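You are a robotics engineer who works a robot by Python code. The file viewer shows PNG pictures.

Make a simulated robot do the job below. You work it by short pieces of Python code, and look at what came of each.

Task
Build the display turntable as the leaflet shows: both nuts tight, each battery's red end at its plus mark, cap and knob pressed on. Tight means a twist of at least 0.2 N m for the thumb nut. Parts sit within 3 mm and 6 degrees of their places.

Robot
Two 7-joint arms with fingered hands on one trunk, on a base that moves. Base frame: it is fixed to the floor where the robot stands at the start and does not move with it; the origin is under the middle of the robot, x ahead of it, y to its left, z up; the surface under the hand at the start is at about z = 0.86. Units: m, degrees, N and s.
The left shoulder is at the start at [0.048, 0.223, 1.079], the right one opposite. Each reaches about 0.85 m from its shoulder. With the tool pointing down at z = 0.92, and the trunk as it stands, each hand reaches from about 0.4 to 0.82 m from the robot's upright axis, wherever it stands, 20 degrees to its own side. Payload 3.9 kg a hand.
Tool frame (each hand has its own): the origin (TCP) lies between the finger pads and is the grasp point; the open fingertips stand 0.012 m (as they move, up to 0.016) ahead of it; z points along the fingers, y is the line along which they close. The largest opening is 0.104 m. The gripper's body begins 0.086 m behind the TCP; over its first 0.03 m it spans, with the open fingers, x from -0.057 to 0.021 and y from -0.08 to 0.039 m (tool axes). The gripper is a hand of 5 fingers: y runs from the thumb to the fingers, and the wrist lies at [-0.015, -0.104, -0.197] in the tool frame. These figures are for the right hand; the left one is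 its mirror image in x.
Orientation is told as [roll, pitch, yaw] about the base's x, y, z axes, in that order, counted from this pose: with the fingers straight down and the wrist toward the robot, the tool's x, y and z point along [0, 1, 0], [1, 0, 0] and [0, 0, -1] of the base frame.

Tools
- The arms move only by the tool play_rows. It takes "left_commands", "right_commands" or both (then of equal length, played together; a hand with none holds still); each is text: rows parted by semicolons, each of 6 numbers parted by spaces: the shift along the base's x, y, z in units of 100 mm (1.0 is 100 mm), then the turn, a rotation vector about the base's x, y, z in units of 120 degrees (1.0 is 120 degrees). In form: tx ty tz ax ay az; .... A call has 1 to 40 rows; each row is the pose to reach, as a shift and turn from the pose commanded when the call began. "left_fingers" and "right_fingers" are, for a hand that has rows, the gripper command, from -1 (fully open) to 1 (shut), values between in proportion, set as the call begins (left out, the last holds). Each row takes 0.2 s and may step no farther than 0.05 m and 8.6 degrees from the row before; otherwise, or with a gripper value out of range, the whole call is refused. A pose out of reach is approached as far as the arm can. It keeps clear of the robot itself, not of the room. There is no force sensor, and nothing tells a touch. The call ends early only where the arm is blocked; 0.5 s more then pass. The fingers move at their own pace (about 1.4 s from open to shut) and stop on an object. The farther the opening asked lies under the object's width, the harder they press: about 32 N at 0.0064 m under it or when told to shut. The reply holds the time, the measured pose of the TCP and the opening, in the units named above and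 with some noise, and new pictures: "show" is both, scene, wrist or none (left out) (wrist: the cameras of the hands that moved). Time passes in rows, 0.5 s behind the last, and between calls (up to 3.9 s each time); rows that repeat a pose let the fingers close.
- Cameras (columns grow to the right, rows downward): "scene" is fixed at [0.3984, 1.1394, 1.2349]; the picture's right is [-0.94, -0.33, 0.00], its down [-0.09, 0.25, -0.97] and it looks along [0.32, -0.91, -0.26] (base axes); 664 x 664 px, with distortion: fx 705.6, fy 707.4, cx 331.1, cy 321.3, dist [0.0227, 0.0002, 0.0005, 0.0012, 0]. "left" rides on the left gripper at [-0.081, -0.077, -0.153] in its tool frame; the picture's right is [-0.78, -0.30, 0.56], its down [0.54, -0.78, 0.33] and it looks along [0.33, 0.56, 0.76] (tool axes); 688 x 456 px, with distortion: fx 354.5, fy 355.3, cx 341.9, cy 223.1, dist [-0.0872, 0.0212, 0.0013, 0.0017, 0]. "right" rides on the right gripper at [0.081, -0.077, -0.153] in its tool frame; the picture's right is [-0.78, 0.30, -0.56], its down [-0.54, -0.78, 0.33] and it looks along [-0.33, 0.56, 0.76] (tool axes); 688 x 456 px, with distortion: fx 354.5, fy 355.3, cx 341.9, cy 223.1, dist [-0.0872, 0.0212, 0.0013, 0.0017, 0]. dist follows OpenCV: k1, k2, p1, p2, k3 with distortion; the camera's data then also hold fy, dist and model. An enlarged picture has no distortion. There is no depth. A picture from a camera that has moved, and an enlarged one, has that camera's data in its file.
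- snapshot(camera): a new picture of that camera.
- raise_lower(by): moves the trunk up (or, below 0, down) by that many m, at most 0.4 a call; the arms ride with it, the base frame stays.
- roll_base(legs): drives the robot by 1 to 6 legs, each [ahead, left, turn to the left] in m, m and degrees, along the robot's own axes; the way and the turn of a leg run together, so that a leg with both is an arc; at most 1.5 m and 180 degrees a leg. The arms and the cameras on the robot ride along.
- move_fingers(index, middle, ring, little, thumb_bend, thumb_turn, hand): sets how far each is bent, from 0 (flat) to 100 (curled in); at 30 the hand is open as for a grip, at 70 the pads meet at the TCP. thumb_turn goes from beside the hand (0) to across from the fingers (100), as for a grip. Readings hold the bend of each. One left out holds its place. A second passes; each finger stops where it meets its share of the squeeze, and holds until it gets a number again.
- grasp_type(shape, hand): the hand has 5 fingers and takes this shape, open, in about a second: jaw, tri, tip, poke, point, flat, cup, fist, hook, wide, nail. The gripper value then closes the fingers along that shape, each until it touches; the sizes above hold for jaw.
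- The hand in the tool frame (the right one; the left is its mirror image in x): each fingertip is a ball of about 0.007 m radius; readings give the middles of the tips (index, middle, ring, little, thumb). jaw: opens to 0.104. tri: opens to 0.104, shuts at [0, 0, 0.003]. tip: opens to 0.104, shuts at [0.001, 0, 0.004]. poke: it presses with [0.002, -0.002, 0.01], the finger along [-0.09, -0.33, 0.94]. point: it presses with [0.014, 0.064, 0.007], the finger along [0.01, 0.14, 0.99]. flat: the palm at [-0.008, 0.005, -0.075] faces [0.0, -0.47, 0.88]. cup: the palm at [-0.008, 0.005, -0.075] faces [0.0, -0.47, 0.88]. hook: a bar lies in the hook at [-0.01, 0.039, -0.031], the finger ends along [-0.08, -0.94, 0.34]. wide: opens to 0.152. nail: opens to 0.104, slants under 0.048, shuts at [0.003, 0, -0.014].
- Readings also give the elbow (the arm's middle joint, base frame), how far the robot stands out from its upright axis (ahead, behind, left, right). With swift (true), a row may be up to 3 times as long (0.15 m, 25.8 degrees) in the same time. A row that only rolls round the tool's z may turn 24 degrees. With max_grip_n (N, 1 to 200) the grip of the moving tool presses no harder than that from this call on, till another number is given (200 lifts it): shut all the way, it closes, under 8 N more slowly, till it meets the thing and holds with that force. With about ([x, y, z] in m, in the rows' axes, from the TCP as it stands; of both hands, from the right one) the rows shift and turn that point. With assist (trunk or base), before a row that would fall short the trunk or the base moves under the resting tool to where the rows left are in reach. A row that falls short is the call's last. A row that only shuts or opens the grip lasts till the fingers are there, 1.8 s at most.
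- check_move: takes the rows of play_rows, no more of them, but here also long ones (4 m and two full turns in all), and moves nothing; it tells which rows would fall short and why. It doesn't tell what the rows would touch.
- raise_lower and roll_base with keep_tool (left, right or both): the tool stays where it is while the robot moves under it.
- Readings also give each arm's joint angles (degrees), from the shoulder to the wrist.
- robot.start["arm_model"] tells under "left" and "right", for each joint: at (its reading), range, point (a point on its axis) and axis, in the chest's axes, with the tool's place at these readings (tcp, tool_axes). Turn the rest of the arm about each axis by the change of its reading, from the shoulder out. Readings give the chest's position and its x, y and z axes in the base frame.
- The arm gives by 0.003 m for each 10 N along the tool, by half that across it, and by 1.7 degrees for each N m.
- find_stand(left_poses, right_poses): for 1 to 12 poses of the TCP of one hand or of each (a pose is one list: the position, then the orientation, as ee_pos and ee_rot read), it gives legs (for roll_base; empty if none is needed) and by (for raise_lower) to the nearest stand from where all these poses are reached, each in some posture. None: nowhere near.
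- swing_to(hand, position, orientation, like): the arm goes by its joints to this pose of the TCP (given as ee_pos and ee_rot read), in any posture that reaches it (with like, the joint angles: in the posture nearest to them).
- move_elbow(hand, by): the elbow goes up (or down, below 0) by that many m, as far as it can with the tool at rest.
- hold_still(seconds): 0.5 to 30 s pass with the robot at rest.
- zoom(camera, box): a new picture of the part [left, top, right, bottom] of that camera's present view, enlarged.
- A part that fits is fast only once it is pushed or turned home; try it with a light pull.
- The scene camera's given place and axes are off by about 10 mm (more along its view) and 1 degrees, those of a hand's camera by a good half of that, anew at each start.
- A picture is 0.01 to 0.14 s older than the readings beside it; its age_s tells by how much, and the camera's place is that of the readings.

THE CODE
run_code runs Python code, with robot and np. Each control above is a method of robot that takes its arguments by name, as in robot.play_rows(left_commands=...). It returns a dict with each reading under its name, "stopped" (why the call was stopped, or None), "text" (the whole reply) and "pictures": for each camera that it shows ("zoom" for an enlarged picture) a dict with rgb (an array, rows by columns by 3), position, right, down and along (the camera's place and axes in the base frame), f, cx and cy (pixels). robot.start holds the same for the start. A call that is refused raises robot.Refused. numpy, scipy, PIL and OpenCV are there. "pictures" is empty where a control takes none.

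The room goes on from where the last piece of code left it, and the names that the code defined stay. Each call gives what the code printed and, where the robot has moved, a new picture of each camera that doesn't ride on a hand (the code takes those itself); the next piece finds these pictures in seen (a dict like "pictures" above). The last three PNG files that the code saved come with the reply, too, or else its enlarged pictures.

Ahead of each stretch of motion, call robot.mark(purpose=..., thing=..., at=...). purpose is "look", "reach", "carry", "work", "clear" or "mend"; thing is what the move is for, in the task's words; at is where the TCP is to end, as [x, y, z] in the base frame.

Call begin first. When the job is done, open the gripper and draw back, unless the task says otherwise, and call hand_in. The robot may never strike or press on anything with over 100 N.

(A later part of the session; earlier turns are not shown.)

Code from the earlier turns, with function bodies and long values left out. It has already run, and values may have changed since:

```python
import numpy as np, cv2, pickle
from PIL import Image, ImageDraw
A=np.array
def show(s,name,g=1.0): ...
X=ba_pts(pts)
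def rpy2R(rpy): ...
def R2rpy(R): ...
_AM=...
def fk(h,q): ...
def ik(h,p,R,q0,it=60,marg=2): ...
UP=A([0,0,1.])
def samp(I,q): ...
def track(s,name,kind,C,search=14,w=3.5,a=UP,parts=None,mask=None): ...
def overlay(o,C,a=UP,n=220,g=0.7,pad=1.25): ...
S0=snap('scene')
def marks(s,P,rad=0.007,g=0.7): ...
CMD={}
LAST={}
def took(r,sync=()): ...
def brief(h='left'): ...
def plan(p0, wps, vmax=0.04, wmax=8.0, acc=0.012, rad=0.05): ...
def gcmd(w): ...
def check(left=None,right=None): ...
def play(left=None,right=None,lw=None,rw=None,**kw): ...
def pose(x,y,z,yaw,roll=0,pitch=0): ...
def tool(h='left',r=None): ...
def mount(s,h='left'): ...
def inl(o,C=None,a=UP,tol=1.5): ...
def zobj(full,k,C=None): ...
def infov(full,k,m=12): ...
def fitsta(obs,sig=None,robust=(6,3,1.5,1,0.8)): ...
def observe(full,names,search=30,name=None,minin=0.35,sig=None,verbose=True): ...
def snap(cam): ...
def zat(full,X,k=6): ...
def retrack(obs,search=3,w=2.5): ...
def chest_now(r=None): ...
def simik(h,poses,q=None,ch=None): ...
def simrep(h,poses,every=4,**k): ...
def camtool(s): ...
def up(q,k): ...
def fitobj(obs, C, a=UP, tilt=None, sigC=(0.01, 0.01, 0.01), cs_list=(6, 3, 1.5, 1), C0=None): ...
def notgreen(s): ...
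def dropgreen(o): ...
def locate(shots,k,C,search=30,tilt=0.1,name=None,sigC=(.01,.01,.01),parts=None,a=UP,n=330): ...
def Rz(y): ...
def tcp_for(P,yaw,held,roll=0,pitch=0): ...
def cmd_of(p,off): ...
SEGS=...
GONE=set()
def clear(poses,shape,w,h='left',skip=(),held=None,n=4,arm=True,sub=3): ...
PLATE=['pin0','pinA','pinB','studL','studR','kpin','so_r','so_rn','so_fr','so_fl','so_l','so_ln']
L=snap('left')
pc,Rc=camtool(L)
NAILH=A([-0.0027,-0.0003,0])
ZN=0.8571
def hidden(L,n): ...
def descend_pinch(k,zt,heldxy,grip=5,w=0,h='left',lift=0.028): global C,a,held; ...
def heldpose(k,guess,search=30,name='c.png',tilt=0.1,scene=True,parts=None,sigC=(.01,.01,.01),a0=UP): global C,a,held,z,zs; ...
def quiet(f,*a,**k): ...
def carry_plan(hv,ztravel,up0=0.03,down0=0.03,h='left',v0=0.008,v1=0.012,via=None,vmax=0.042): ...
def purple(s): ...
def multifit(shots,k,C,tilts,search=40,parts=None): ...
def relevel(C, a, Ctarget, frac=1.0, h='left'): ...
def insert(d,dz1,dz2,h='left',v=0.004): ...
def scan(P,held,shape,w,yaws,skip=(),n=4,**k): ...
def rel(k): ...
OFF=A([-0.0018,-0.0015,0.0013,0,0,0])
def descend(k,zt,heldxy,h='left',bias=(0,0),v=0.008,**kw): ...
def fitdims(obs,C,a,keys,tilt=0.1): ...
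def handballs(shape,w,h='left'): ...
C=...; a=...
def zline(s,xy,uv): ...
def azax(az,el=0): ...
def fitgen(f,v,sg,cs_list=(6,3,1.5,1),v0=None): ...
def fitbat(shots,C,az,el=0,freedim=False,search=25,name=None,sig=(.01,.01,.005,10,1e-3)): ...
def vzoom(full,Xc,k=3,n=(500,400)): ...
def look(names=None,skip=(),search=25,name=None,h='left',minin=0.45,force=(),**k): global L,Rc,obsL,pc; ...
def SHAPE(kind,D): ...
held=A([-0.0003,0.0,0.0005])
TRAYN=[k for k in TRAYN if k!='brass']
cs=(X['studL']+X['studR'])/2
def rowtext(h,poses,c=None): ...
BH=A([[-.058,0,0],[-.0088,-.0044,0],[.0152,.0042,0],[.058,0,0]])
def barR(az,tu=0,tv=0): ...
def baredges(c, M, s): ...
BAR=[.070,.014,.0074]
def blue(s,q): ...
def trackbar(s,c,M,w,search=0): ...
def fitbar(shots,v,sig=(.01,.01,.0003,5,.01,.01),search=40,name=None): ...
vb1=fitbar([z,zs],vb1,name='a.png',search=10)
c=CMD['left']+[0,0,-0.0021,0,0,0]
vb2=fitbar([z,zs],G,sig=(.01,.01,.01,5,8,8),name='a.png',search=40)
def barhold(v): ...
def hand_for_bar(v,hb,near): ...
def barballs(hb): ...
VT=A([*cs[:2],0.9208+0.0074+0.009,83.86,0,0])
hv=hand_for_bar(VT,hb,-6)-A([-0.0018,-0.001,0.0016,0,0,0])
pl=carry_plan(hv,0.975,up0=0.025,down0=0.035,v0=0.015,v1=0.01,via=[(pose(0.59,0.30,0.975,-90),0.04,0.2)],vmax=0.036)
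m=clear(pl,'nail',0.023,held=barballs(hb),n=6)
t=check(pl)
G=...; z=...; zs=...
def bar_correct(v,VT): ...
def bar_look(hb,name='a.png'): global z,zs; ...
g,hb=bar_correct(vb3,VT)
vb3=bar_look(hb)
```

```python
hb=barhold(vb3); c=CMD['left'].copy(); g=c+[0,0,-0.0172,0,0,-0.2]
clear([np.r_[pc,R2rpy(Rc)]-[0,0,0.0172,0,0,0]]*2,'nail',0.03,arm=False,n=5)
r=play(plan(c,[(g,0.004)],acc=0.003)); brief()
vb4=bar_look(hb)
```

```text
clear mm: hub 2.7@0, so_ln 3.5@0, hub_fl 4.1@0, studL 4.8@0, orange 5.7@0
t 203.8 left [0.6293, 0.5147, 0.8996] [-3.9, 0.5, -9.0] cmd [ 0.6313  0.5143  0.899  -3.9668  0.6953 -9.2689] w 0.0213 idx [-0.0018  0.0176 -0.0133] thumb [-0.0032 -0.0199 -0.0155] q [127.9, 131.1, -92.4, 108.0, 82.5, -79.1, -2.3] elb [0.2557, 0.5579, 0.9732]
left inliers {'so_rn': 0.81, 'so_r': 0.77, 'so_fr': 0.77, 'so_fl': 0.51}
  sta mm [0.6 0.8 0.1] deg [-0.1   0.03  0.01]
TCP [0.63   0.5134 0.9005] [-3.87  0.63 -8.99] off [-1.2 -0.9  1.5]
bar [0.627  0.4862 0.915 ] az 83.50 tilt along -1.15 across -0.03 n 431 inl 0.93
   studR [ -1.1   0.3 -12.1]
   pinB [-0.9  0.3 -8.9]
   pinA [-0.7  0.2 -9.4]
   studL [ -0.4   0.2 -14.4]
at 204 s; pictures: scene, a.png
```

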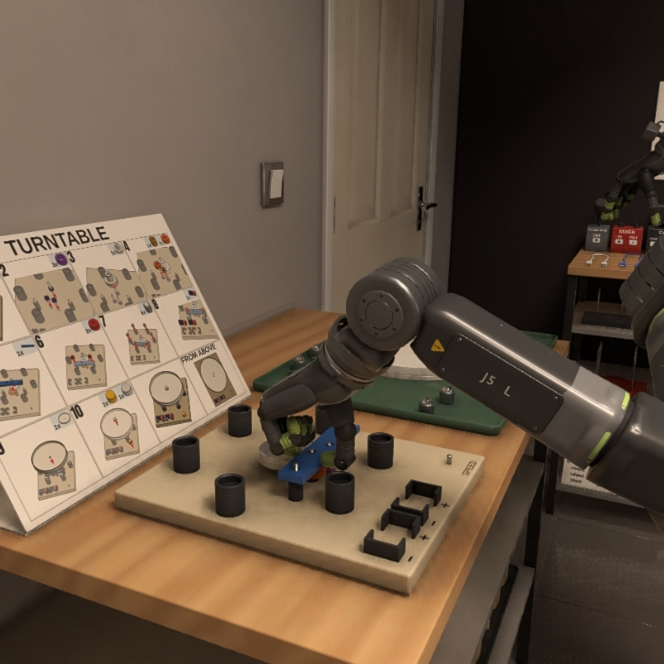

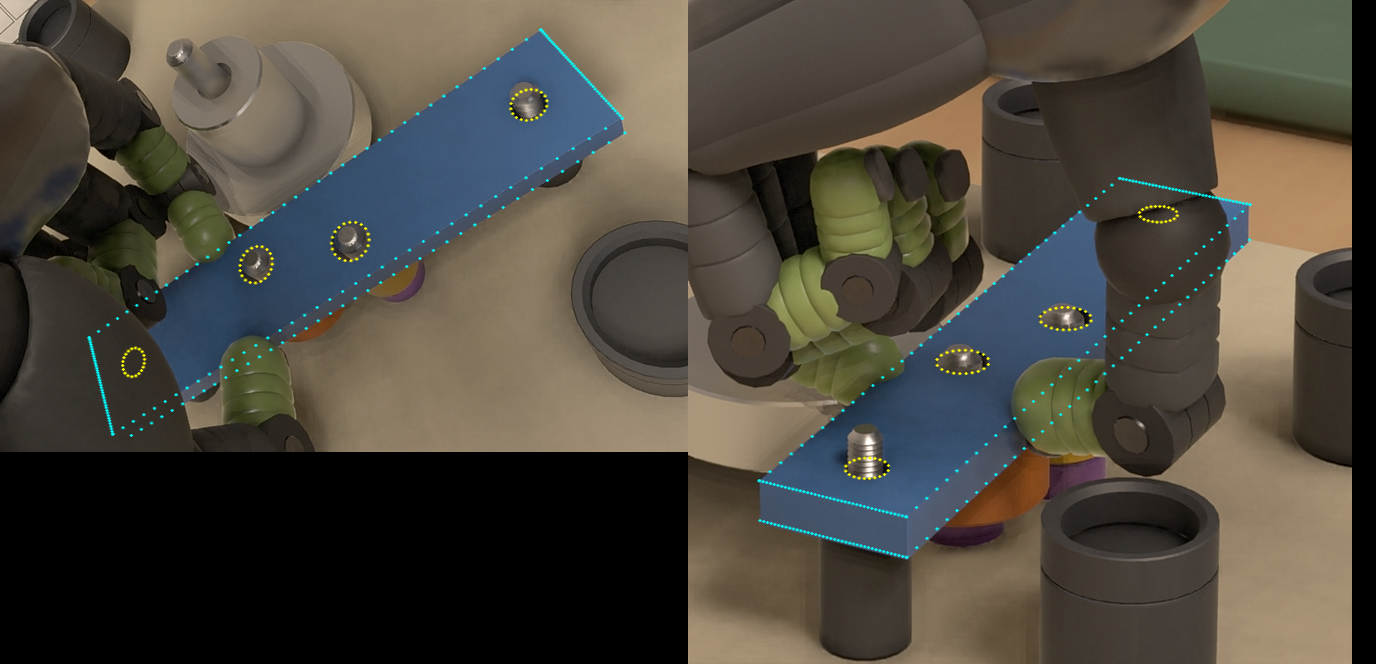

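```python
robot.mark(purpose='clear',thing='blue bridge',at=[0.63,0.514,0.96])
r=play([CMD['left']],lw=0.033,max_grip_n=200); brief()
vb5=bar_look(hb)
SEGS['bridge']=(tuple(X['studR'][:2]),tuple(X['studL'][:2]),.014,.9132)
for k in ('studL','studR'):
    for sh,hd,w in (('nail',[-0.0027,0,-0.0182],0.031),('tri',[0,0,0.0004],0.034)):
        out=[]
        for y in range(-135,150,15):
            g=tcp_for([*X[k][:2],0.9245],y,hd); v,t=quiet(clear,[g,g],sh,w,arm=False,skip=[k,'bridge'],n=1,sub=1); out.append('%d:%s'%(y,t[10:-2]))
        print(k,sh,'; '.join(out))
    for sg in (1,-1):
        ps=[tcp_for([*X[k][:2],0.928],y,[-0.0027,0,-0.018]) for y in np.arange(-8,sg*200,sg*8)]
        o=simik('left',[CMD['left']*(1-t)+ps[0]*t for t in np.linspace(0,1,5)]+ps)[5:]
        for p,(q,e,pts) in list(zip(ps,o))[4::4]: print('   ',round(p[5]),np.round(q),'%.1f'%(e*1000),np.round(pts[3],2))
```

```text
t 205.4 left [0.6291, 0.5146, 0.8997] [-3.9, 0.5, -9.0] cmd [ 0.6313  0.5143  0.899  -3.9668  0.6953 -9.2689] w 0.0333 idx [-0.0026  0.0238 -0.0141] thumb [-0.002  -0.0249 -0.014 ] q [127.9, 131.1, -92.4, 108.0, 82.5, -79.1, -2.4] elb [0.2574, 0.5591, 0.9746]
left inliers {'so_rn': 0.85, 'so_r': 0.77, 'so_fr': 0.77, 'so_fl': 0.45}
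  sta mm [ 0.6  0.5 -0.6] deg [-0.12  0.03  0.01]
TCP [0.6298 0.5129 0.8998] [-3.87  0.62 -9.04] off [-1.5 -1.4  0.9]
bar [0.627  0.4858 0.9137] az 83.63 tilt along -0.06 across -0.12 n 425 inl 0.92
   studR [ -1.   -0.1 -14.4]
   pinB [ -0.9  -0.  -10.3]
   pinA [ -0.7  -0.1 -10.4]
   studL [ -0.5  -0.1 -14.5]
studL nail -135:so_l 7.4; -120:pin0 8.1; -105:pinA 1.9; -90:pinA -0.4; -75:pinA 3.4; -60:hub 8.9; -45:hub 11.0; -30:so_ln 7.9; -15:so_ln 4.0; 0:so_ln 2.9; 15:so_ln 3.7; 30:so_ln 6.5; 45:so_l 9.9; 60:pinA 12.3; 75:pinA 4.0; 90:pinA -0.0; 105:pinA 1.8; 120:hub 6.2; 135:hub 7.0
studL tri -135:so_ln 9.7; -120:pinA 8.8; -105:pinA 8.7; -90:pinA 11.2; -75:pinA 8.7; -60:pinA 9.6; -45:so_ln 13.2; -30:so_ln 8.3; -15:so_ln 5.1; 0:so_ln 4.1; 15:so_ln 5.5; 30:so_ln 9.0; 45:so_ln 14.1; 60:orange 12.4; 75:pinA 8.5; 90:pinA 6.9; 105:pinA 8.7; 120:orange 12.6; 135:so_ln 8.3
    24 [124. 130. -92. 114.  60. -83.  34.] 0.0 [0.26 0.56 0.99]
    56 [ 123.  122.  -96.  117.   48. -100.   71.] 0.0 [0.29 0.57 1.01]
    88 [ 121.  112.  -99.  111.   49. -115.  103.] 14.8 [0.35 0.56 1.03]
    120 [  89.  103.  -78.   98.   68. -115.  137.] 42.8 [0.39 0.55 1.09]
    152 [  50.   99.  -45.   81.   88. -115.  164.] 51.2 [0.42 0.54 1.11]
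    184 [   1.  113.  -28.   67.  127. -108.  172.] 27.3 [0.45 0.5  1.2 ]
    -40 [129. 124. -91.  89.  98. -88. -43.] 0.0 [0.29 0.56 0.99]
    -72 [ 130.  114.  -95.   73.  108. -103.  -75.] 0.0 [0.34 0.56 1.01]
    -104 [ 126.  103. -100.   60.  112. -115. -105.] 8.0 [0.39 0.55 1.05]
    -136 [ 105.   95.  -88.   56.  109. -115. -136.] 58.2 [0.43 0.54 1.08]
    -168 [  90.   92.  -74.   62.   96. -115. -164.] 95.8 [0.44 0.53 1.08]
studR nail -135:hub 6.1; -120:hub 8.0; -105:pinB 5.9; -90:pinB 1.2; -75:pinB 3.5; -60:so_r 9.9; -45:so_rn 10.2; -30:so_rn 4.7; -15:so_rn 3.0; 0:so_rn 3.1; 15:so_rn 4.8; 30:so_rn 10.7; 45:hub 9.0; 60:hub 12.1; 75:pinB 4.3; 90:pinB 1.2; 105:pinB 6.5; 120:so_r 8.3; 135:so_r 7.6
studR tri -135:so_rn 12.6; -120:so_rn 18.1; -105:pinB 14.3; -90:pinB 13.0; -75:pinB 14.8; -60:so_rn 15.2; -45:so_rn 9.9; -30:so_rn 6.0; -15:so_rn 4.2; 0:so_rn 4.7; 15:so_rn 7.5; 30:so_rn 12.2; 45:so_rn 17.8; 60:pinB 14.8; 75:pinB 14.8; 90:pinB 16.7; 105:so_rn 14.6; 120:so_rn 9.6; 135:so_rn 6.5
    24 [125. 124. -98. 132.  57. -92.  57.] 0.0 [0.29 0.57 1.  ]
    56 [ 124.  112. -103.  131.   52. -112.   93.] 0.0 [0.35 0.56 1.02]
    88 [ 104.  100.  -89.  123.   66. -115.  131.] 46.7 [0.4  0.55 1.07]
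    120 [  80.   93.  -66.  109.   82. -115.  162.] 86.9 [0.44 0.53 1.08]
    152 [  75.   90.  -59.   98.   95. -115.  172.] 125.7 [0.45 0.52 1.08]
    184 [  70.   93.  -55.   91.  109. -115.  172.] 183.9 [0.44 0.53 1.09]
    -40 [128. 126. -96. 112.  95. -81. -23.] 0.0 [0.28 0.56 0.98]
    -72 [130. 118. -99.  99. 110. -92. -55.] 0.0 [0.32 0.56 1.  ]
    -104 [ 131.  108. -105.   88.  118. -105.  -83.] 0.0 [0.37 0.56 1.03]
    -136 [ 128.   99. -109.   83.  119. -115. -110.] 10.9 [0.42 0.54 1.05]
    -168 [ 117.   92. -102.   84.  113. -115. -136.] 59.2 [0.44 0.53 1.07]
at 205 s; pictures: scene, a.png
```

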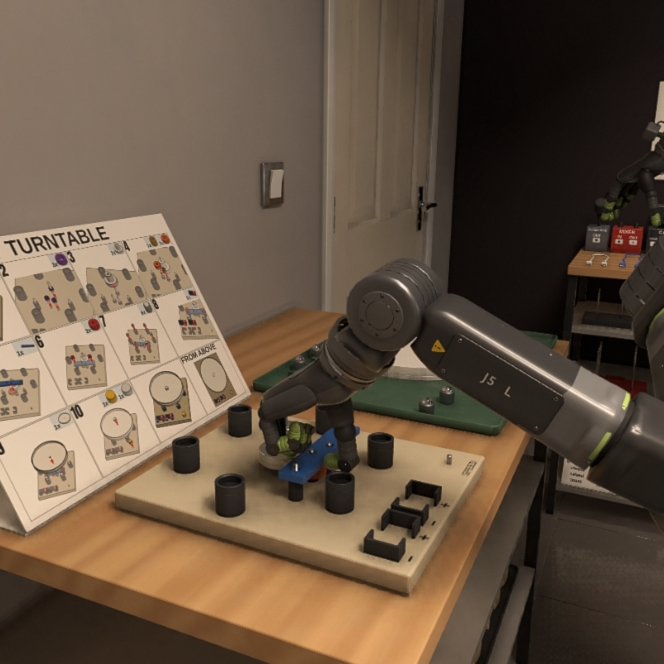

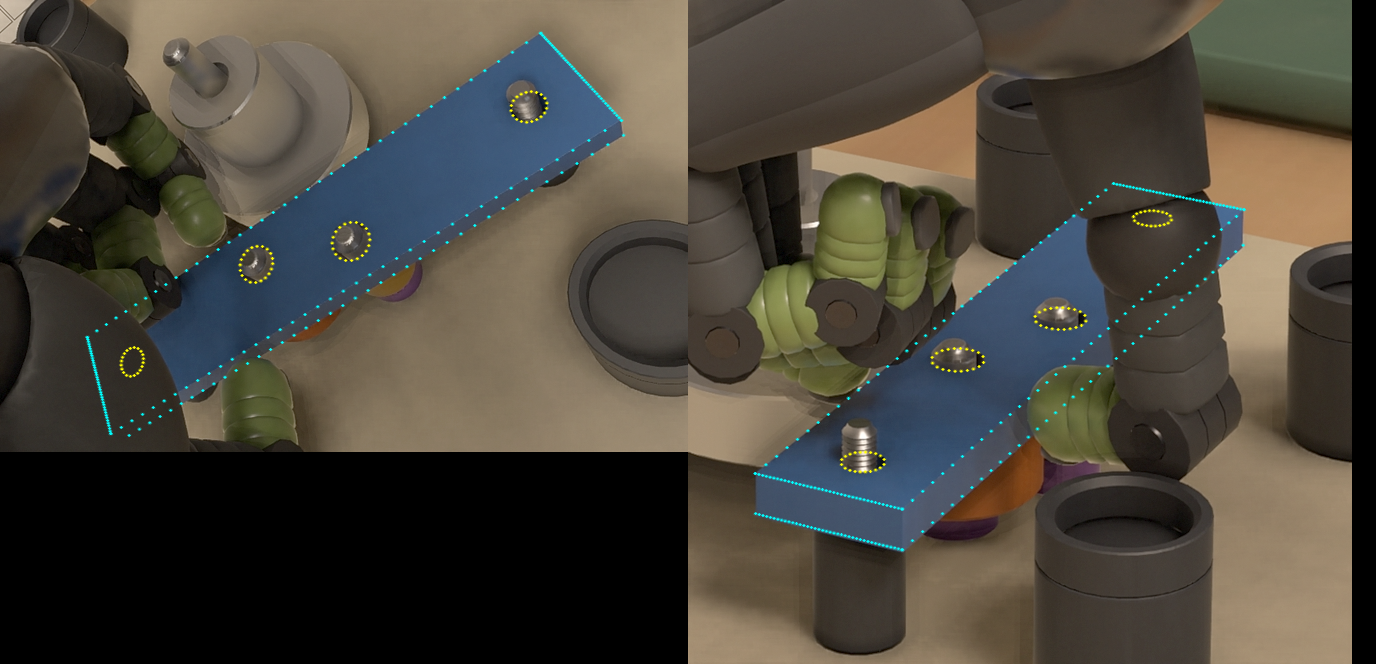

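```python
SEGS['bridge']=(tuple(X['studR'][:2]),tuple(X['studL'][:2]),.014,.9137)
TRAYN=[k for k in TRAYN if not k.startswith('bh')]; PLATE=[k for k in PLATE if k not in('pinA','pinB','studL','studR','pin0')]
scan([*X['nut1'][:2],ZN],NAILH+[0,0.001,0],'nail',0.034,range(-30,10,6),skip=['nut1'])
g=tcp_for([*X['nut1'][:2],ZN],-14,NAILH+[0,0.001,0])-OFF; hv=g+[0,0,0.026,0,0,0]
pl=carry_plan(hv,0.965,up0=0.045,down0=0.02,v0=0.016,v1=0.015); m=clear(pl,'nail',0.033,skip=['bridge']); t=check(pl); print(len(pl),t)
if t.startswith('every') and m>0.0:
    robot.mark(purpose='reach',thing='first red nut',at=list(g[:3]))
    r=play(pl); brief(); look(force=['nut1'],name='a.png',minin=0.2); rel('nut1'); show(L,'b.png',.8)
```

```text
-30 clear mm: wall_left -6.0@0, floor -0.4@0, leaflet -0.1@0, wall_far 2.3@0
-24 clear mm: wall_left -1.7@0, floor -0.4@0, wall_far 0.8@0, leaflet 3.1@0
-18 clear mm: floor -0.4@0, wall_far -0.2@0, wall_left 3.0@0, leaflet 6.6@0
-12 clear mm: wall_far -0.8@0, floor -0.4@0, wall_left 5.1@0, leaflet 10.4@0
-6 clear mm: wall_far -0.9@0, floor -0.4@0, leaflet 5.3@0, wall_left 5.4@0
0 clear mm: wall_far -0.5@0, floor -0.4@0, wall_left 3.9@0, leaflet 8.2@0
6 clear mm: floor -0.4@0, wall_far 0.2@0, wall_left 2.6@0, leaflet 11.4@0
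ik err 0.0 mm; joint margins [ 42.  17.  41.  32.  79.  30. 124.] end q [ 112.   80. -106.  104.   65.  -61.   48.] elbow z min 0.979
clear mm: hub 4.4@0, so_ln 11.3@0, pin0 13.1@2, pinA 13.2@0
15 every row is in reach
t 209.0 left [0.7861, 0.2097, 0.8839] [0.0, -0.1, -14.0] cmd [  0.7874   0.2099   0.8818   0.       0.     -14.    ] w 0.0338 idx [-0.0026  0.0238 -0.0141] thumb [-0.0018 -0.0239 -0.0149] q [108.2, 80.1, -101.7, 105.4, 64.5, -61.6, 48.4] elb [0.4975, 0.4851, 1.0882]
left inliers {'nut1': 0.67, 'ball1': 0.73, 'ball2': 0.89}
  sta mm [-0.1  0.1  1. ] deg [-0.01 -0.05 -0.08]
TCP [0.7867 0.2088 0.8828] [  0.13  -0.13 -14.23] off [-0.8 -1.2  1. ]
nut1 in tool mm [-3.3 -0.2  7.2]
at 209 s; pictures: scene, a.png, b.png
```

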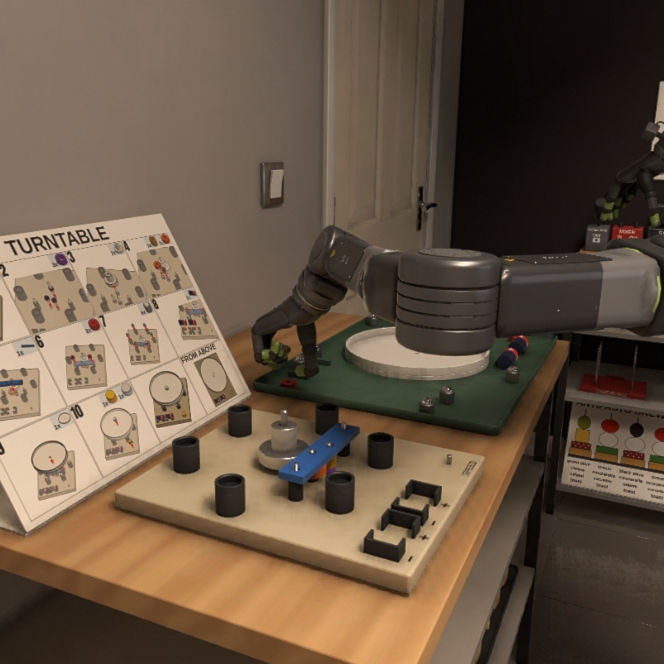

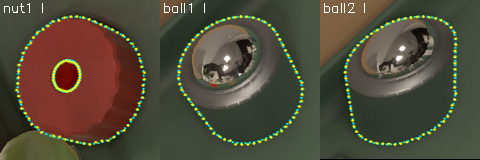

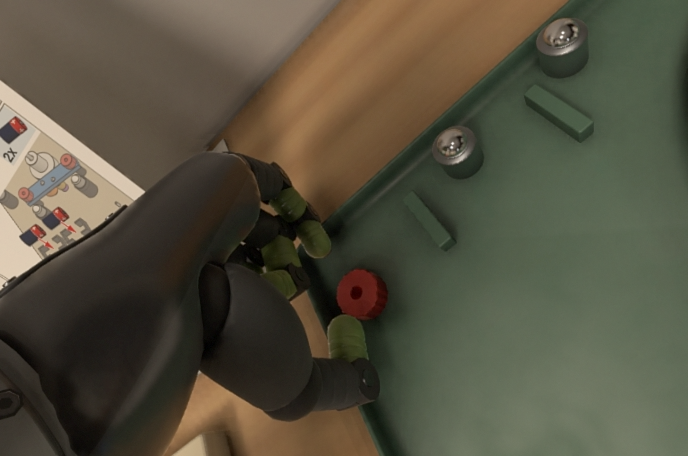

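```python
descend('nut1',ZN+0.0006,NAILH+[0,0.0022,0]); look(force=['nut1'],minin=0.2); v=rel('nut1')
if abs(v[0]-NAILH[0])<0.0016:
    play([CMD['left']],lw=0,max_grip_n=9); brief()
    look(skip=['nut1']); heldpose('nut1',X['nut1'],name='a.png')
    GONE.add('nut1'); robot.mark(purpose='carry',thing='first red nut',at=[0.634,0.543,0.912])
    c=CMD['left'].copy(); r=play(plan(c,[(c+[0,0,0.026,0,0,0],0.008)],acc=0.005)); brief()
    look(); heldpose('nut1',pc+Rc@held,tilt=0.3)
```

```text
correction [ -2.2  -0.  -25.1]
left inliers {'nut1': 0.62, 'ball1': 0.77}
  sta mm [ 0.1 -0.7  0.6] deg [ 0.03 -0.05 -0.01]
TCP [0.7835 0.208  0.8579] [  0.27  -0.13 -14.1 ] off [-1.7 -1.9  1.2]
nut1 in tool mm [ -1.7   2.7 -17.6]
t 212.7 left [0.7826, 0.2083, 0.8597] [0.0, -0.2, -14.0] cmd [  0.7852   0.2099   0.8567   0.       0.     -14.    ] w 0.0196 idx [-0.003   0.0167 -0.0127] thumb [-0.0014 -0.0188 -0.0156] q [105.1, 80.4, -102.7, 106.2, 61.6, -58.6, 51.0] elb [0.4978, 0.4848, 1.0854]
left inliers {'ball1': 0.92}
  sta mm [ 0.3 -0.4 -0.1] deg [-0.03 -0.   -0.01]
TCP [0.7834 0.2081 0.8576] [  0.21  -0.12 -14.12] off [-1.8 -1.8  0.8]
nut1 at [0.7821 0.2057 0.8754] tilt deg (toward x,y) [0.6 0.2] sd [0.1  0.08 0.13] inl [0.67, 0.61]
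held [-0.0026 -0.0006 -0.0178] axis in tool [0.6 0.6]
t 214.2 left [0.7841, 0.21, 0.8838] [0.0, -0.1, -14.1] cmd [  0.7852   0.2099   0.8827   0.       0.     -14.    ] w 0.0195 idx [-0.003   0.0167 -0.0127] thumb [-0.0014 -0.0188 -0.0156] q [107.1, 80.5, -100.3, 106.2, 64.3, -62.2, 48.6] elb [0.4974, 0.4864, 1.0847]
left inliers {'ball1': 0.69, 'ball2': 0.81}
  sta mm [ 0.  -0.6 -0.8] deg [-0.1   0.01 -0.06]
TCP [0.7834 0.2081 0.8826] [  0.    -0.12 -14.25] off [-1.9 -1.8 -0.2]
nut1 at [0.7823 0.206  0.8999] tilt deg (toward x,y) [-0.8  1.2] sd [0.1  0.08 0.12] inl [0.64, 0.66]
held [-0.0024 -0.0005 -0.0174] axis in tool [ 0.9 -0.9]
at 214 s; pictures: scene, a.png, c.png
```

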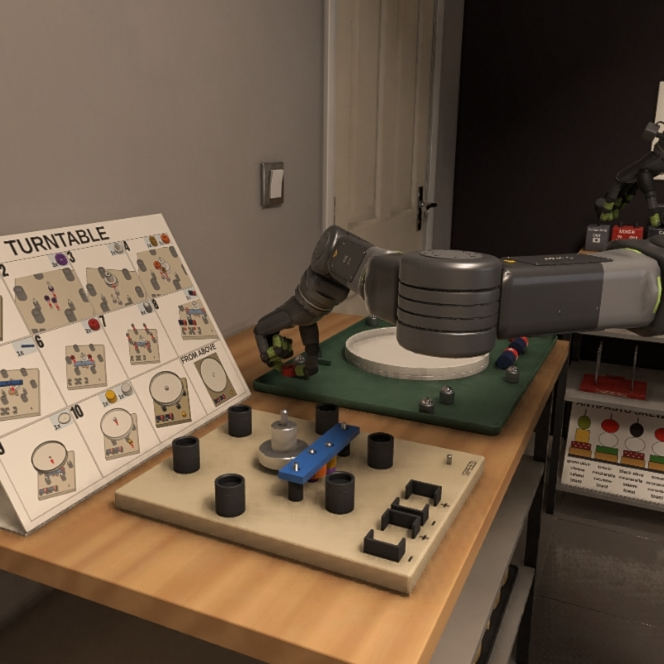

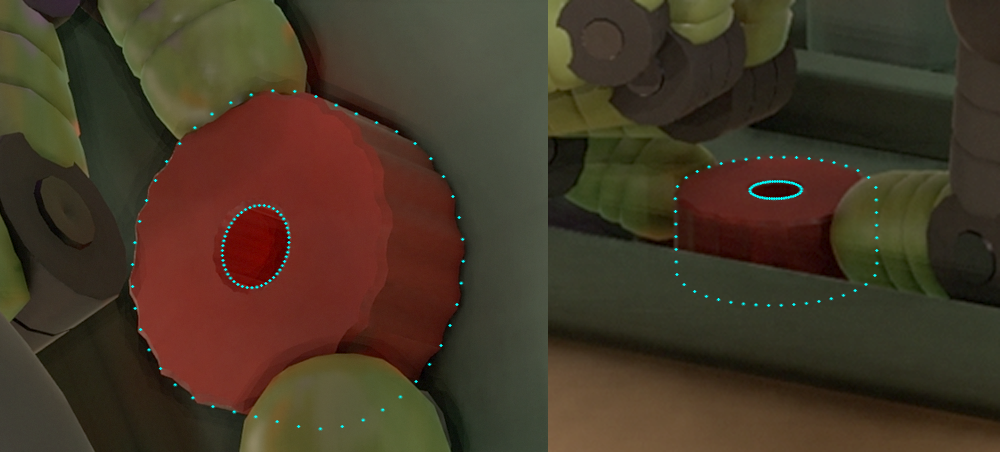

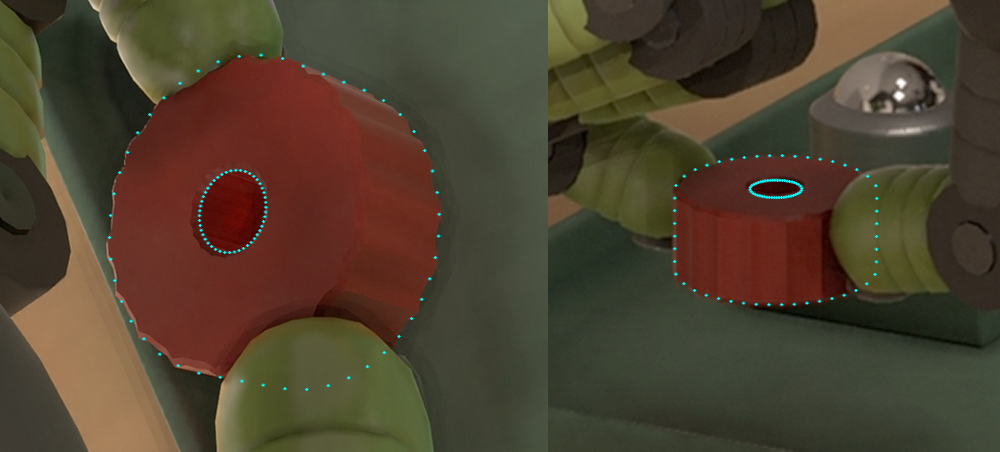

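```python
hv=tcp_for(X['studL']+[0,0,0.011+0.005],52,held)-A([-0.0018,-0.001,0.0016,0,0,0])
pl=carry_plan(hv,0.975,up0=0.02,down0=0.025,v0=0.02,v1=0.01); m=clear(pl,'nail',0.021,held=[(*held[:2],-0.012,0.006)]); t=check(pl); print(len(pl),t)
if t.startswith('every') and m>0.003:
    r=play(pl); brief(); look(names=PLATE+['studR','pin0'],name='a.png'); heldpose('nut1',pc+Rc@held,tilt=0.3); print('to stud',X['studL']-(C-a*0.011))
```

```text
ik err 0.0 mm; joint margins [ 50.  24.  47.  26.  95.  11. 104.] end q [119. 123. -93. 117.  50. -97.  68.] elbow z min 1.019
clear mm: studL 3.0@14, bridge 10.1@14, studL_post 18.0@14, so_l 20.8@14
15 every row is in reach
t 218.5 left [0.6326, 0.5467, 0.9207] [-0.2, 0.0, 52.2] cmd [ 0.6341  0.5463  0.9178  0.      0.     52.    ] w 0.0195 idx [-0.003   0.0167 -0.0127] thumb [-0.0014 -0.0188 -0.0156] q [116.2, 122.9, -90.6, 117.1, 51.8, -96.3, 68.6] elb [0.2838, 0.5739, 1.0268]
left inliers {'pin0': 0.7, 'so_fl': 0.78, 'so_l': 0.7}
  sta mm [-0.5 -1.2 -0. ] deg [-0.04 -0.    0.07]
TCP [0.6333 0.5451 0.9202] [-0.21  0.03 52.24] off [-0.8 -1.3  2.4]
nut1 at [0.635  0.5437 0.9373] tilt deg (toward x,y) [0.4 0. ] sd [0.07 0.1  0.12] inl [0.51, 0.43]
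held [-0.0022 -0.     -0.017 ] axis in tool [-0.5  0.3]
to stud [-0.001  -0.0002 -0.0055]
at 218 s; pictures: scene, a.png, c.png
```

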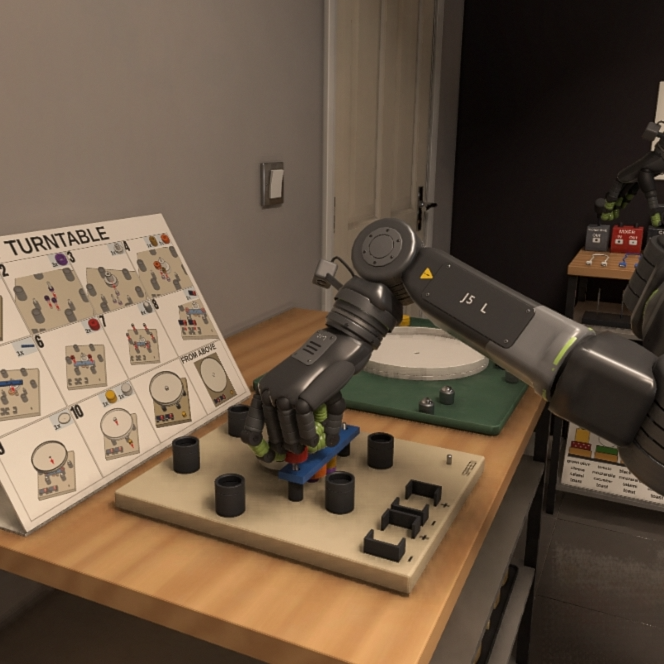

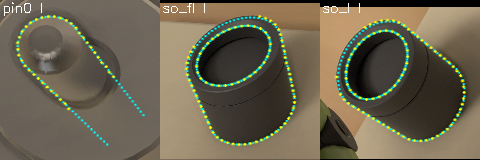

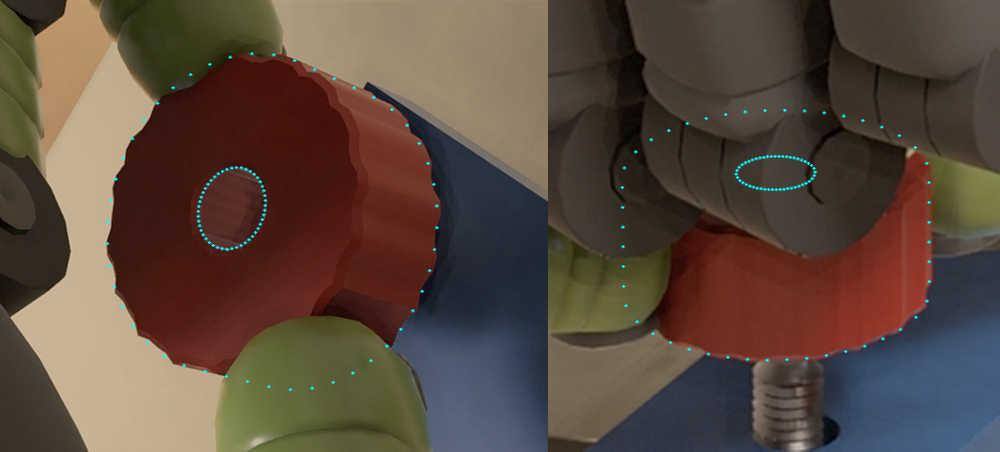

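```python
def nutlook(k,st,guess=None,name='c.png',sig=None):
    look(names=PLATE+['pin0'],verbose=False); heldpose(k,pc+Rc@held if guess is None else guess,tilt=0.1,name=name,search=20)
    print('nut bottom over bridge %.1f mm; off stud'%((C[2]-0.011-0.9137)*1000),np.round((C-a*0.011-X[st])[:2]*1000,1))
insert([-0.0009,-0.0001],-0.003,-0.008,v=0.003)
nutlook('nut1','studL')
```

```text
t 219.3 left [0.6295, 0.5469, 0.9126] [-0.2, -0.1, 52.3] cmd [ 0.6332  0.5462  0.9098  0.      0.     52.    ] w 0.0194 idx [-0.003   0.0167 -0.0127] thumb [-0.0014 -0.0188 -0.0156] q [115.9, 123.6, -91.9, 117.6, 51.2, -95.0, 69.4] elb [0.2819, 0.5747, 1.0236]
TCP [0.6319 0.5449 0.9125] [-0.19  0.06 52.28] off [-1.4 -1.4  2.7]
nut1 at [0.6337 0.5435 0.9298] tilt deg (toward x,y) [-1.5  1.2] sd [0.07 0.1  0.11] inl [0.57, 0.41]
held [-0.0024 -0.     -0.0173] axis in tool [ 1.8 -0.1]
nut bottom over bridge 5.1 mm; off stud [ 0.1 -0.3]
at 219 s; pictures: scene, c.png
```

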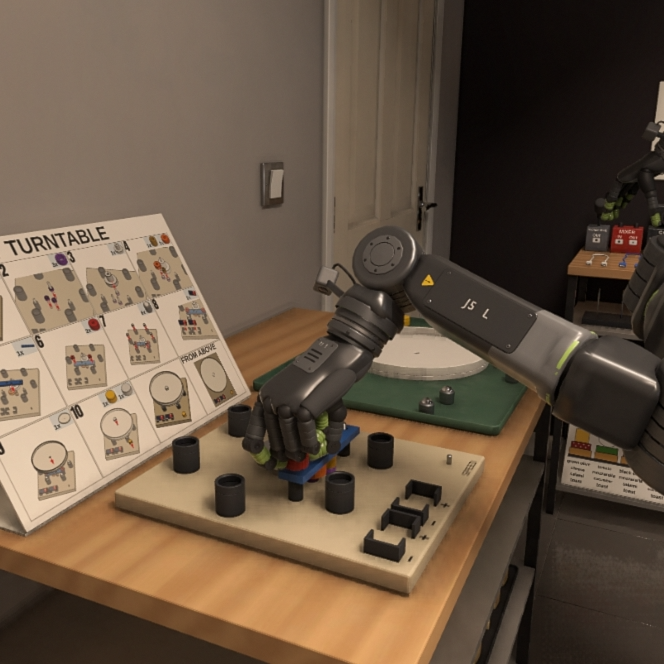

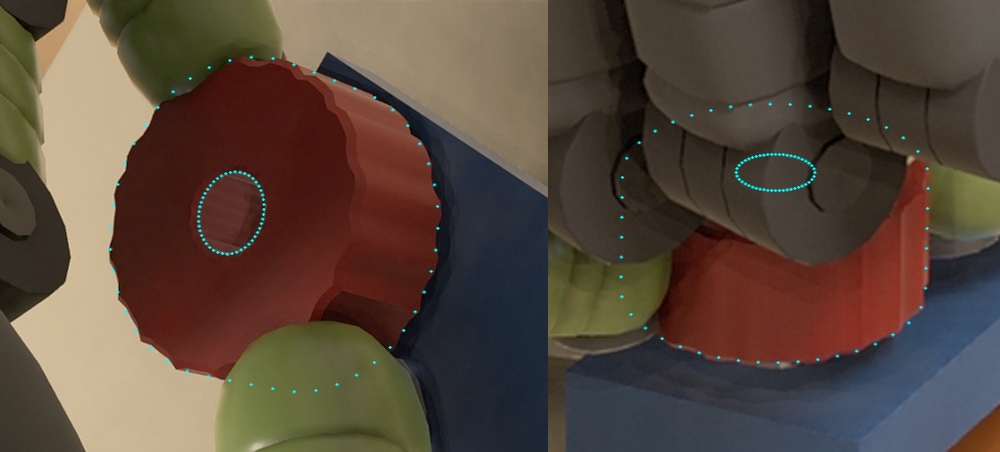

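```python
c=CMD['left'].copy(); play([c+[0,0,-0.001,0,0,0],c+[0,0,-0.002,0,0,0]]); brief()
nutlook('nut1','studL')
```

```text
t 219.8 left [0.6295, 0.5469, 0.9124] [-0.3, -0.1, 52.2] cmd [ 0.6332  0.5462  0.9078  0.      0.     52.    ] w 0.0193 idx [-0.003   0.0167 -0.0127] thumb [-0.0014 -0.0188 -0.0156] q [115.8, 123.6, -92.0, 117.6, 51.1, -94.8, 69.4] elb [0.2819, 0.5747, 1.0236]
TCP [0.632  0.5451 0.9118] [-0.21  0.01 52.3 ] off [-1.3 -1.1  4. ]
nut1 at [0.6339 0.5435 0.929 ] tilt deg (toward x,y) [-1.   1.1] sd [0.07 0.09 0.1 ] inl [0.59, 0.46]
held [-0.0026 -0.0001 -0.0172] axis in tool [1.3 0.2]
nut bottom over bridge 4.3 mm; off stud [ 0.2 -0.2]
at 220 s; pictures: scene, c.png
```

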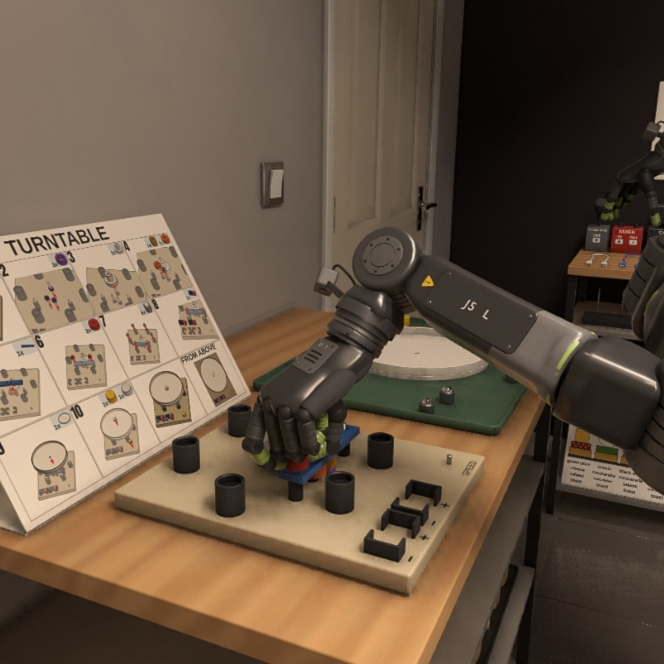

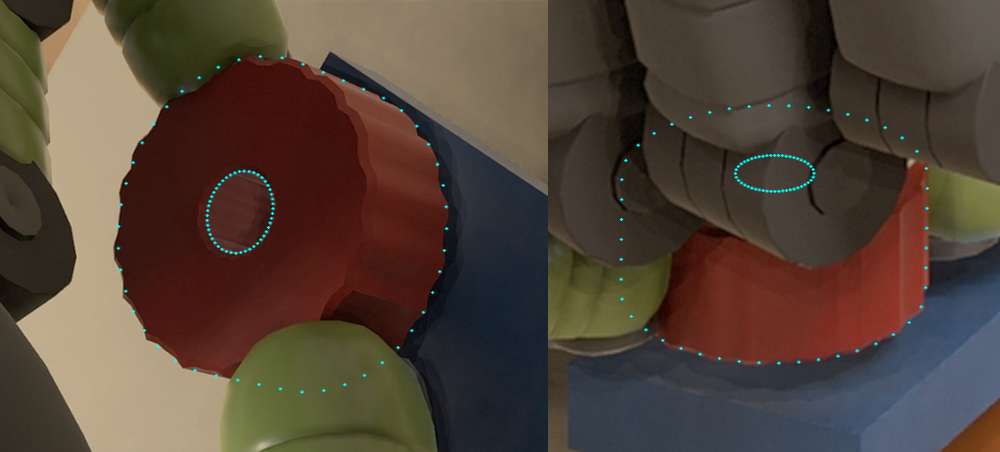

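```python
def stroke(y1,hd,dz=0.0,step=8.4,dxy=(0,0),h='left'):
    c=CMD[h].copy(); ax=c[:3]+rpy2R(c[3:])@A([hd[0],hd[1],0]); n=int(np.ceil(abs(y1-c[5])/step))+1
    t=np.cumsum([0.5]+[1]*(n-2)+[0.5])/(n-1)
    return A([tcp_for(ax+np.r_[A(dxy)*u,dz*u],c[5]+(y1-c[5])*u,[hd[0],hd[1],0]) for u in t])
robot.mark(purpose='work',thing='first red nut',at=[0.636,0.543,0.911])
pl=stroke(-80,held,dz=0.0,step=15); print(len(pl),check(pl))
try: r=play(pl)
except robot.Refused as e:
    print('refused',e); pl=stroke(-80,held); r=play(pl)
brief(); nutlook('nut1','studL')
```

```text
10 every row is in reach
t 222.4 left [0.6348, 0.5439, 0.9108] [0.1, -0.1, -79.9] cmd [  0.6378   0.545    0.9078   0.       0.     -80.    ] w 0.0202 idx [-0.003   0.0168 -0.0145] thumb [-0.0025 -0.0187 -0.0155] q [122.7, 111.6, -92.8, 70.1, 112.5, -104.4, -82.7] elb [0.3546, 0.5638, 1.0308]
TCP [0.6369 0.5438 0.9102] [  0.16  -0.07 -79.78] off [-1.  -1.2  2.4]
nut1 at [0.6337 0.5436 0.9289] tilt deg (toward x,y) [-0.6  0.2] sd [0.12 0.11 0.16] inl [0.52, 0.52]
held [-0.0031 -0.0003 -0.0186] axis in tool [-0.4 -0.2]
nut bottom over bridge 4.2 mm; off stud [-0.1  0. ]
at 222 s; pictures: scene, c.png
```

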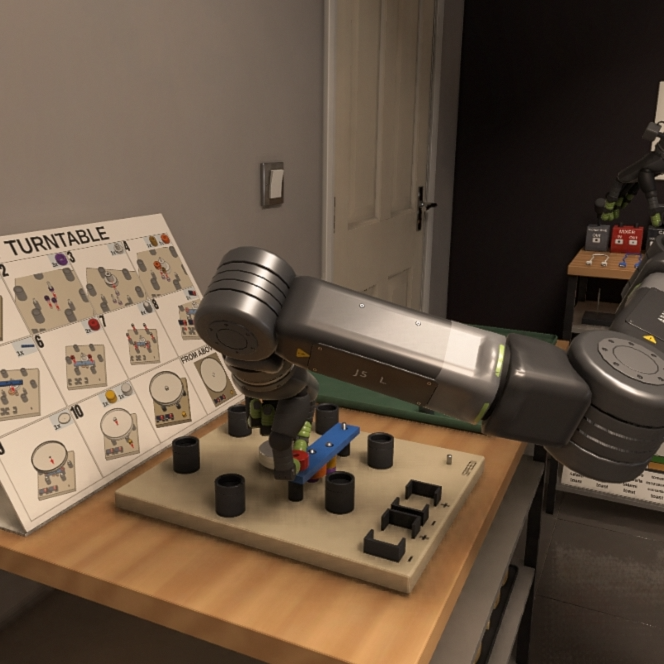

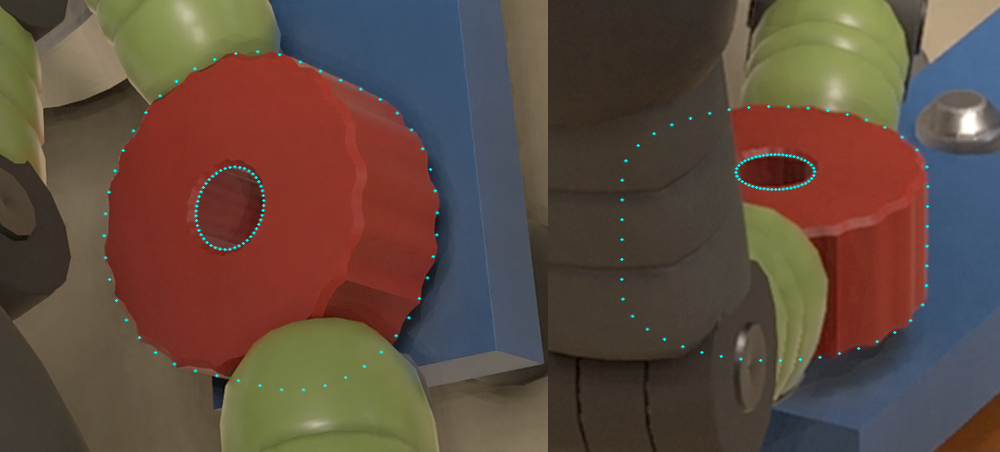

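```python
def nutz(k,st,z0,name=None):
    G=A([*X[st][:2],z0]); zs=zat(S0,G); C=G
    for se,w in ((6,4),(0,3),(0,2.5)):
        o=track(zs,k,'nut',C,search=se,w=w); I=cv2.GaussianBlur(zs['rgb'].astype(np.float32),(0,0),1.0)
        for part in o['m']:
            q=o['q'][part]; N=o['m'][part][:,:2]/np.linalg.norm(o['m'][part][:,:2],axis=1)[:,None]; v=samp(I,q-3*N*(1 if part=='out' else -1)); ok=(v[:,0]>2*v[:,1])
            o['m'][part]=o['m'][part][ok]; o['q'][part]=q[ok]
        C,a_,sd=fitobj([o],C,UP,None,(.00005,.00005,.01),(4,2,1),G)
    if name: Image.fromarray(overlay(o,C,n=450,pad=1.8)).save(name)
    print('nut top %.5f (gap %.2f mm) n=%d'%(C[2],(C[2]-0.011-0.9137)*1000,sum(len(m) for m in o['m'].values()))); return C[2],zs
zA,zsA=nutz('nut1','studL',0.9289)
c=CMD['left'].copy(); print(simik('left',[c])[0][2][3])
# how much turn would a higher elbow give?
def swivel(h,q,dz):
    ch=chest_now(); q=A(q,float); p0,R0,pts,ax=fk(h,q); z0=(ch[1]@pts[3])[2]
    for i in range(300):
        pp,RR,pts,axs=fk(h,q); J=np.r_[np.cross(axs,pp-pts).T,axs.T]; n=np.linalg.svd(J)[2][-1]
        if (ch[1]@fk(h,q+n*0.1)[2][3])[2]<(ch[1]@pts[3])[2]: n=-n
        if (ch[1]@pts[3])[2]-z0>=dz: break
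        q,e,_=ik(h,p0,R0,q+n*1.0,it=2,marg=0)
    return q
for dz in (0,0.06,0.12,0.18):
    q=swivel('left',LAST['left_joint angles'],dz); ps=[tcp_for([*X['studL'][:2],0.928],y,[-0.0027,0,-0.018]) for y in list(range(-80,150,10))]
    o=simik('left',ps,q=q); hi=max(p[5] for p,(qq,e,_) in zip(ps,o) if e<5e-4 and abs(qq[5])<112)
    ps=[tcp_for([*X['studL'][:2],0.928],y,[-0.0027,0,-0.018]) for y in list(range(-80,-190,-10))]
    o2=simik('left',ps,q=q); lo=min(p[5] for p,(qq,e,_) in zip(ps,o2) if e<5e-4 and abs(qq[5])<112)
    print(dz,np.round(q),lo,hi,'min margins',np.round(np.min([np.minimum(qq-_AM['left']['rng'][:,0],_AM['left']['rng'][:,1]-qq) for qq,e,_ in o[:18]],0)))
```

```text
nut top 0.92885 (gap 4.15 mm) n=59
[0.3534 0.5633 1.0332]
0 [ 123.  112.  -93.   70.  112. -104.  -83.] -90.0 80.0 min margins [47. 16. 53. 27. 51.  0. 64.]
0.06 [ 91. 112. -81.  70. 129. -93. -89.] -100.0 140.0 min margins [79. 10. 65. 27. 35. 22. 49.]
0.12 [ 61. 115. -72.  70. 147. -85. -99.] -120.0 140.0 min margins [38.  0. 68. 25.  0. 30. 73.]
0.18 [  38.  119.  -68.   70.  164.  -80. -110.] -130.0 140.0 min margins [38.  0. 69. 25.  0. 35. 62.]
at 222 s; pictures: 824_zoom.png
```

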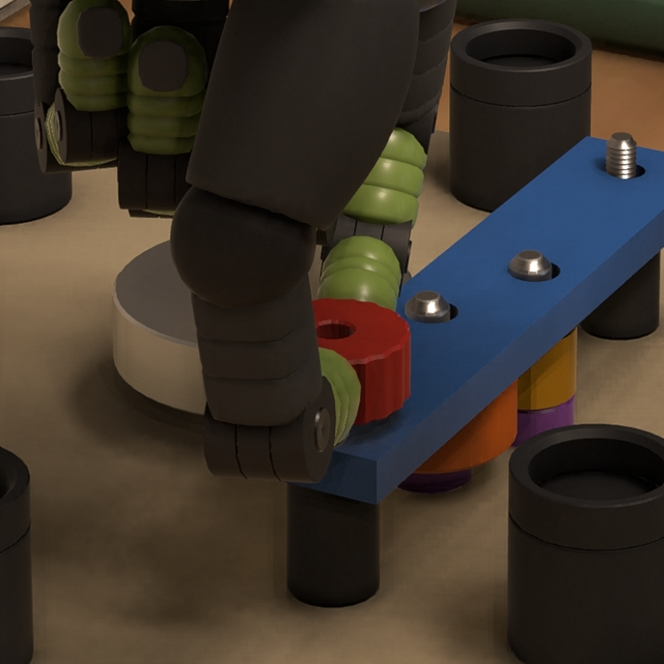

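```python
HN=A([-0.0027,-0.0003,0]); OFFN=A([-0.0012,-0.0013,0.0015])
def nutpose(st,ztop,yaw,hz=-0.0175): return tcp_for(A([*X[st][:2],ztop])-OFFN,yaw,[HN[0],HN[1],hz])
def arc(st,y0,y1,z0,z1,step=18,hz=-0.0175):
    n=int(np.ceil(abs(y1-y0)/step))+1; t=np.cumsum([0.5]+[1]*(n-2)+[0.5])/(n-1)
    return A([nutpose(st,z0+(z1-z0)*u,y0+(y1-y0)*u,hz) for u in t])
print(CMD['left'],nutpose('studL',zA,-80))
r=play([CMD['left']],lw=0.034,max_grip_n=200)
r=took(robot.move_elbow(hand='left',by=0.055)); brief()
back=arc('studL',-80,100,zA+0.0003,zA); back=np.r_[[nutpose('studL',zA+0.0003,-80)],back]; fwd=arc('studL',100,-95,zA,zA-0.0005,step=16)
clear(np.r_[back,fwd],'nail',0.034,skip=['studL','bridge']); print(check(np.r_[back,fwd]))
zB,_=nutz('nut1','studL',zA)
r=play(back); brief(); look(names=PLATE+['pin0'],verbose=False); print('stud in tool',np.round(Rc.T@(A([*X['studL'][:2],zA])-pc)*1000,1))
r=play([CMD['left']],lw=0,max_grip_n=12); r=play(fwd); brief()
zC,zsC=nutz('nut1','studL',zA,name='a.png'); look(names=PLATE+['pin0'],verbose=False); print('stud in tool',np.round(Rc.T@(A([*X['studL'][:2],zC])-pc)*1000,1))
```

```text
[  0.6378   0.545    0.9078   0.       0.     -80.    ] [  0.6378   0.545    0.9099   0.       0.     -80.    ]
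t 225.5 left [0.6366, 0.5446, 0.9091] [0.1, -0.2, -79.9] cmd [  0.6378   0.545    0.9078   0.       0.     -80.    ] w 0.0341 idx [-0.0023  0.0235 -0.0144] thumb [-0.0024 -0.0258 -0.0155] q [95.9, 111.8, -84.3, 70.1, 126.2, -94.0, -88.5] elb [0.3405, 0.5715, 1.0853]
ik err 0.0 mm; joint margins [74. 13. 62. 27. 35. 12. 45.] end q [  91.  106.  -82.   63.  127. -103. -103.] elbow z min 1.086
clear mm: pinA 2.7@25, so_ln 6.1@18, hub 8.9@22, so_l 10.0@15
every row is in reach
nut top 0.92888 (gap 4.18 mm) n=69
t 228.3 left [0.6293, 0.5433, 0.9118] [-0.1, 0.0, 100.4] cmd [  0.6324   0.5446   0.9099   0.       0.     100.    ] w 0.0341 idx [-0.0023  0.0235 -0.0144] thumb [-0.0024 -0.0258 -0.0155] q [51.9, 114.5, -56.3, 106.8, 74.8, -99.5, 127.6] elb [0.3615, 0.5509, 1.1735]
TCP [0.6324 0.5421 0.9103] [ -0.19   0.21 100.24] off [-0.  -2.5  0.4]
stud in tool [ -1.8   1.1 -18.6]
t 233.1 left [0.6361, 0.5423, 0.9118] [0.4, -0.6, -95.0] cmd [  0.6378   0.5443   0.9094   0.       0.     -95.    ] w 0.0189 idx [-0.0038  0.017  -0.0124] thumb [-0.0025 -0.0192 -0.0154] q [92.3, 107.0, -80.8, 64.0, 126.3, -103.8, -101.7] elb [0.3695, 0.5608, 1.0853]
nut top 0.92827 (gap 3.57 mm) n=77
TCP [0.6377 0.5432 0.9111] [  0.24  -0.31 -94.42] off [-0.1 -1.1  1.8]
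stud in tool [ -3.7   0.  -17.2]
at 233 s; pictures: scene, a.png
```

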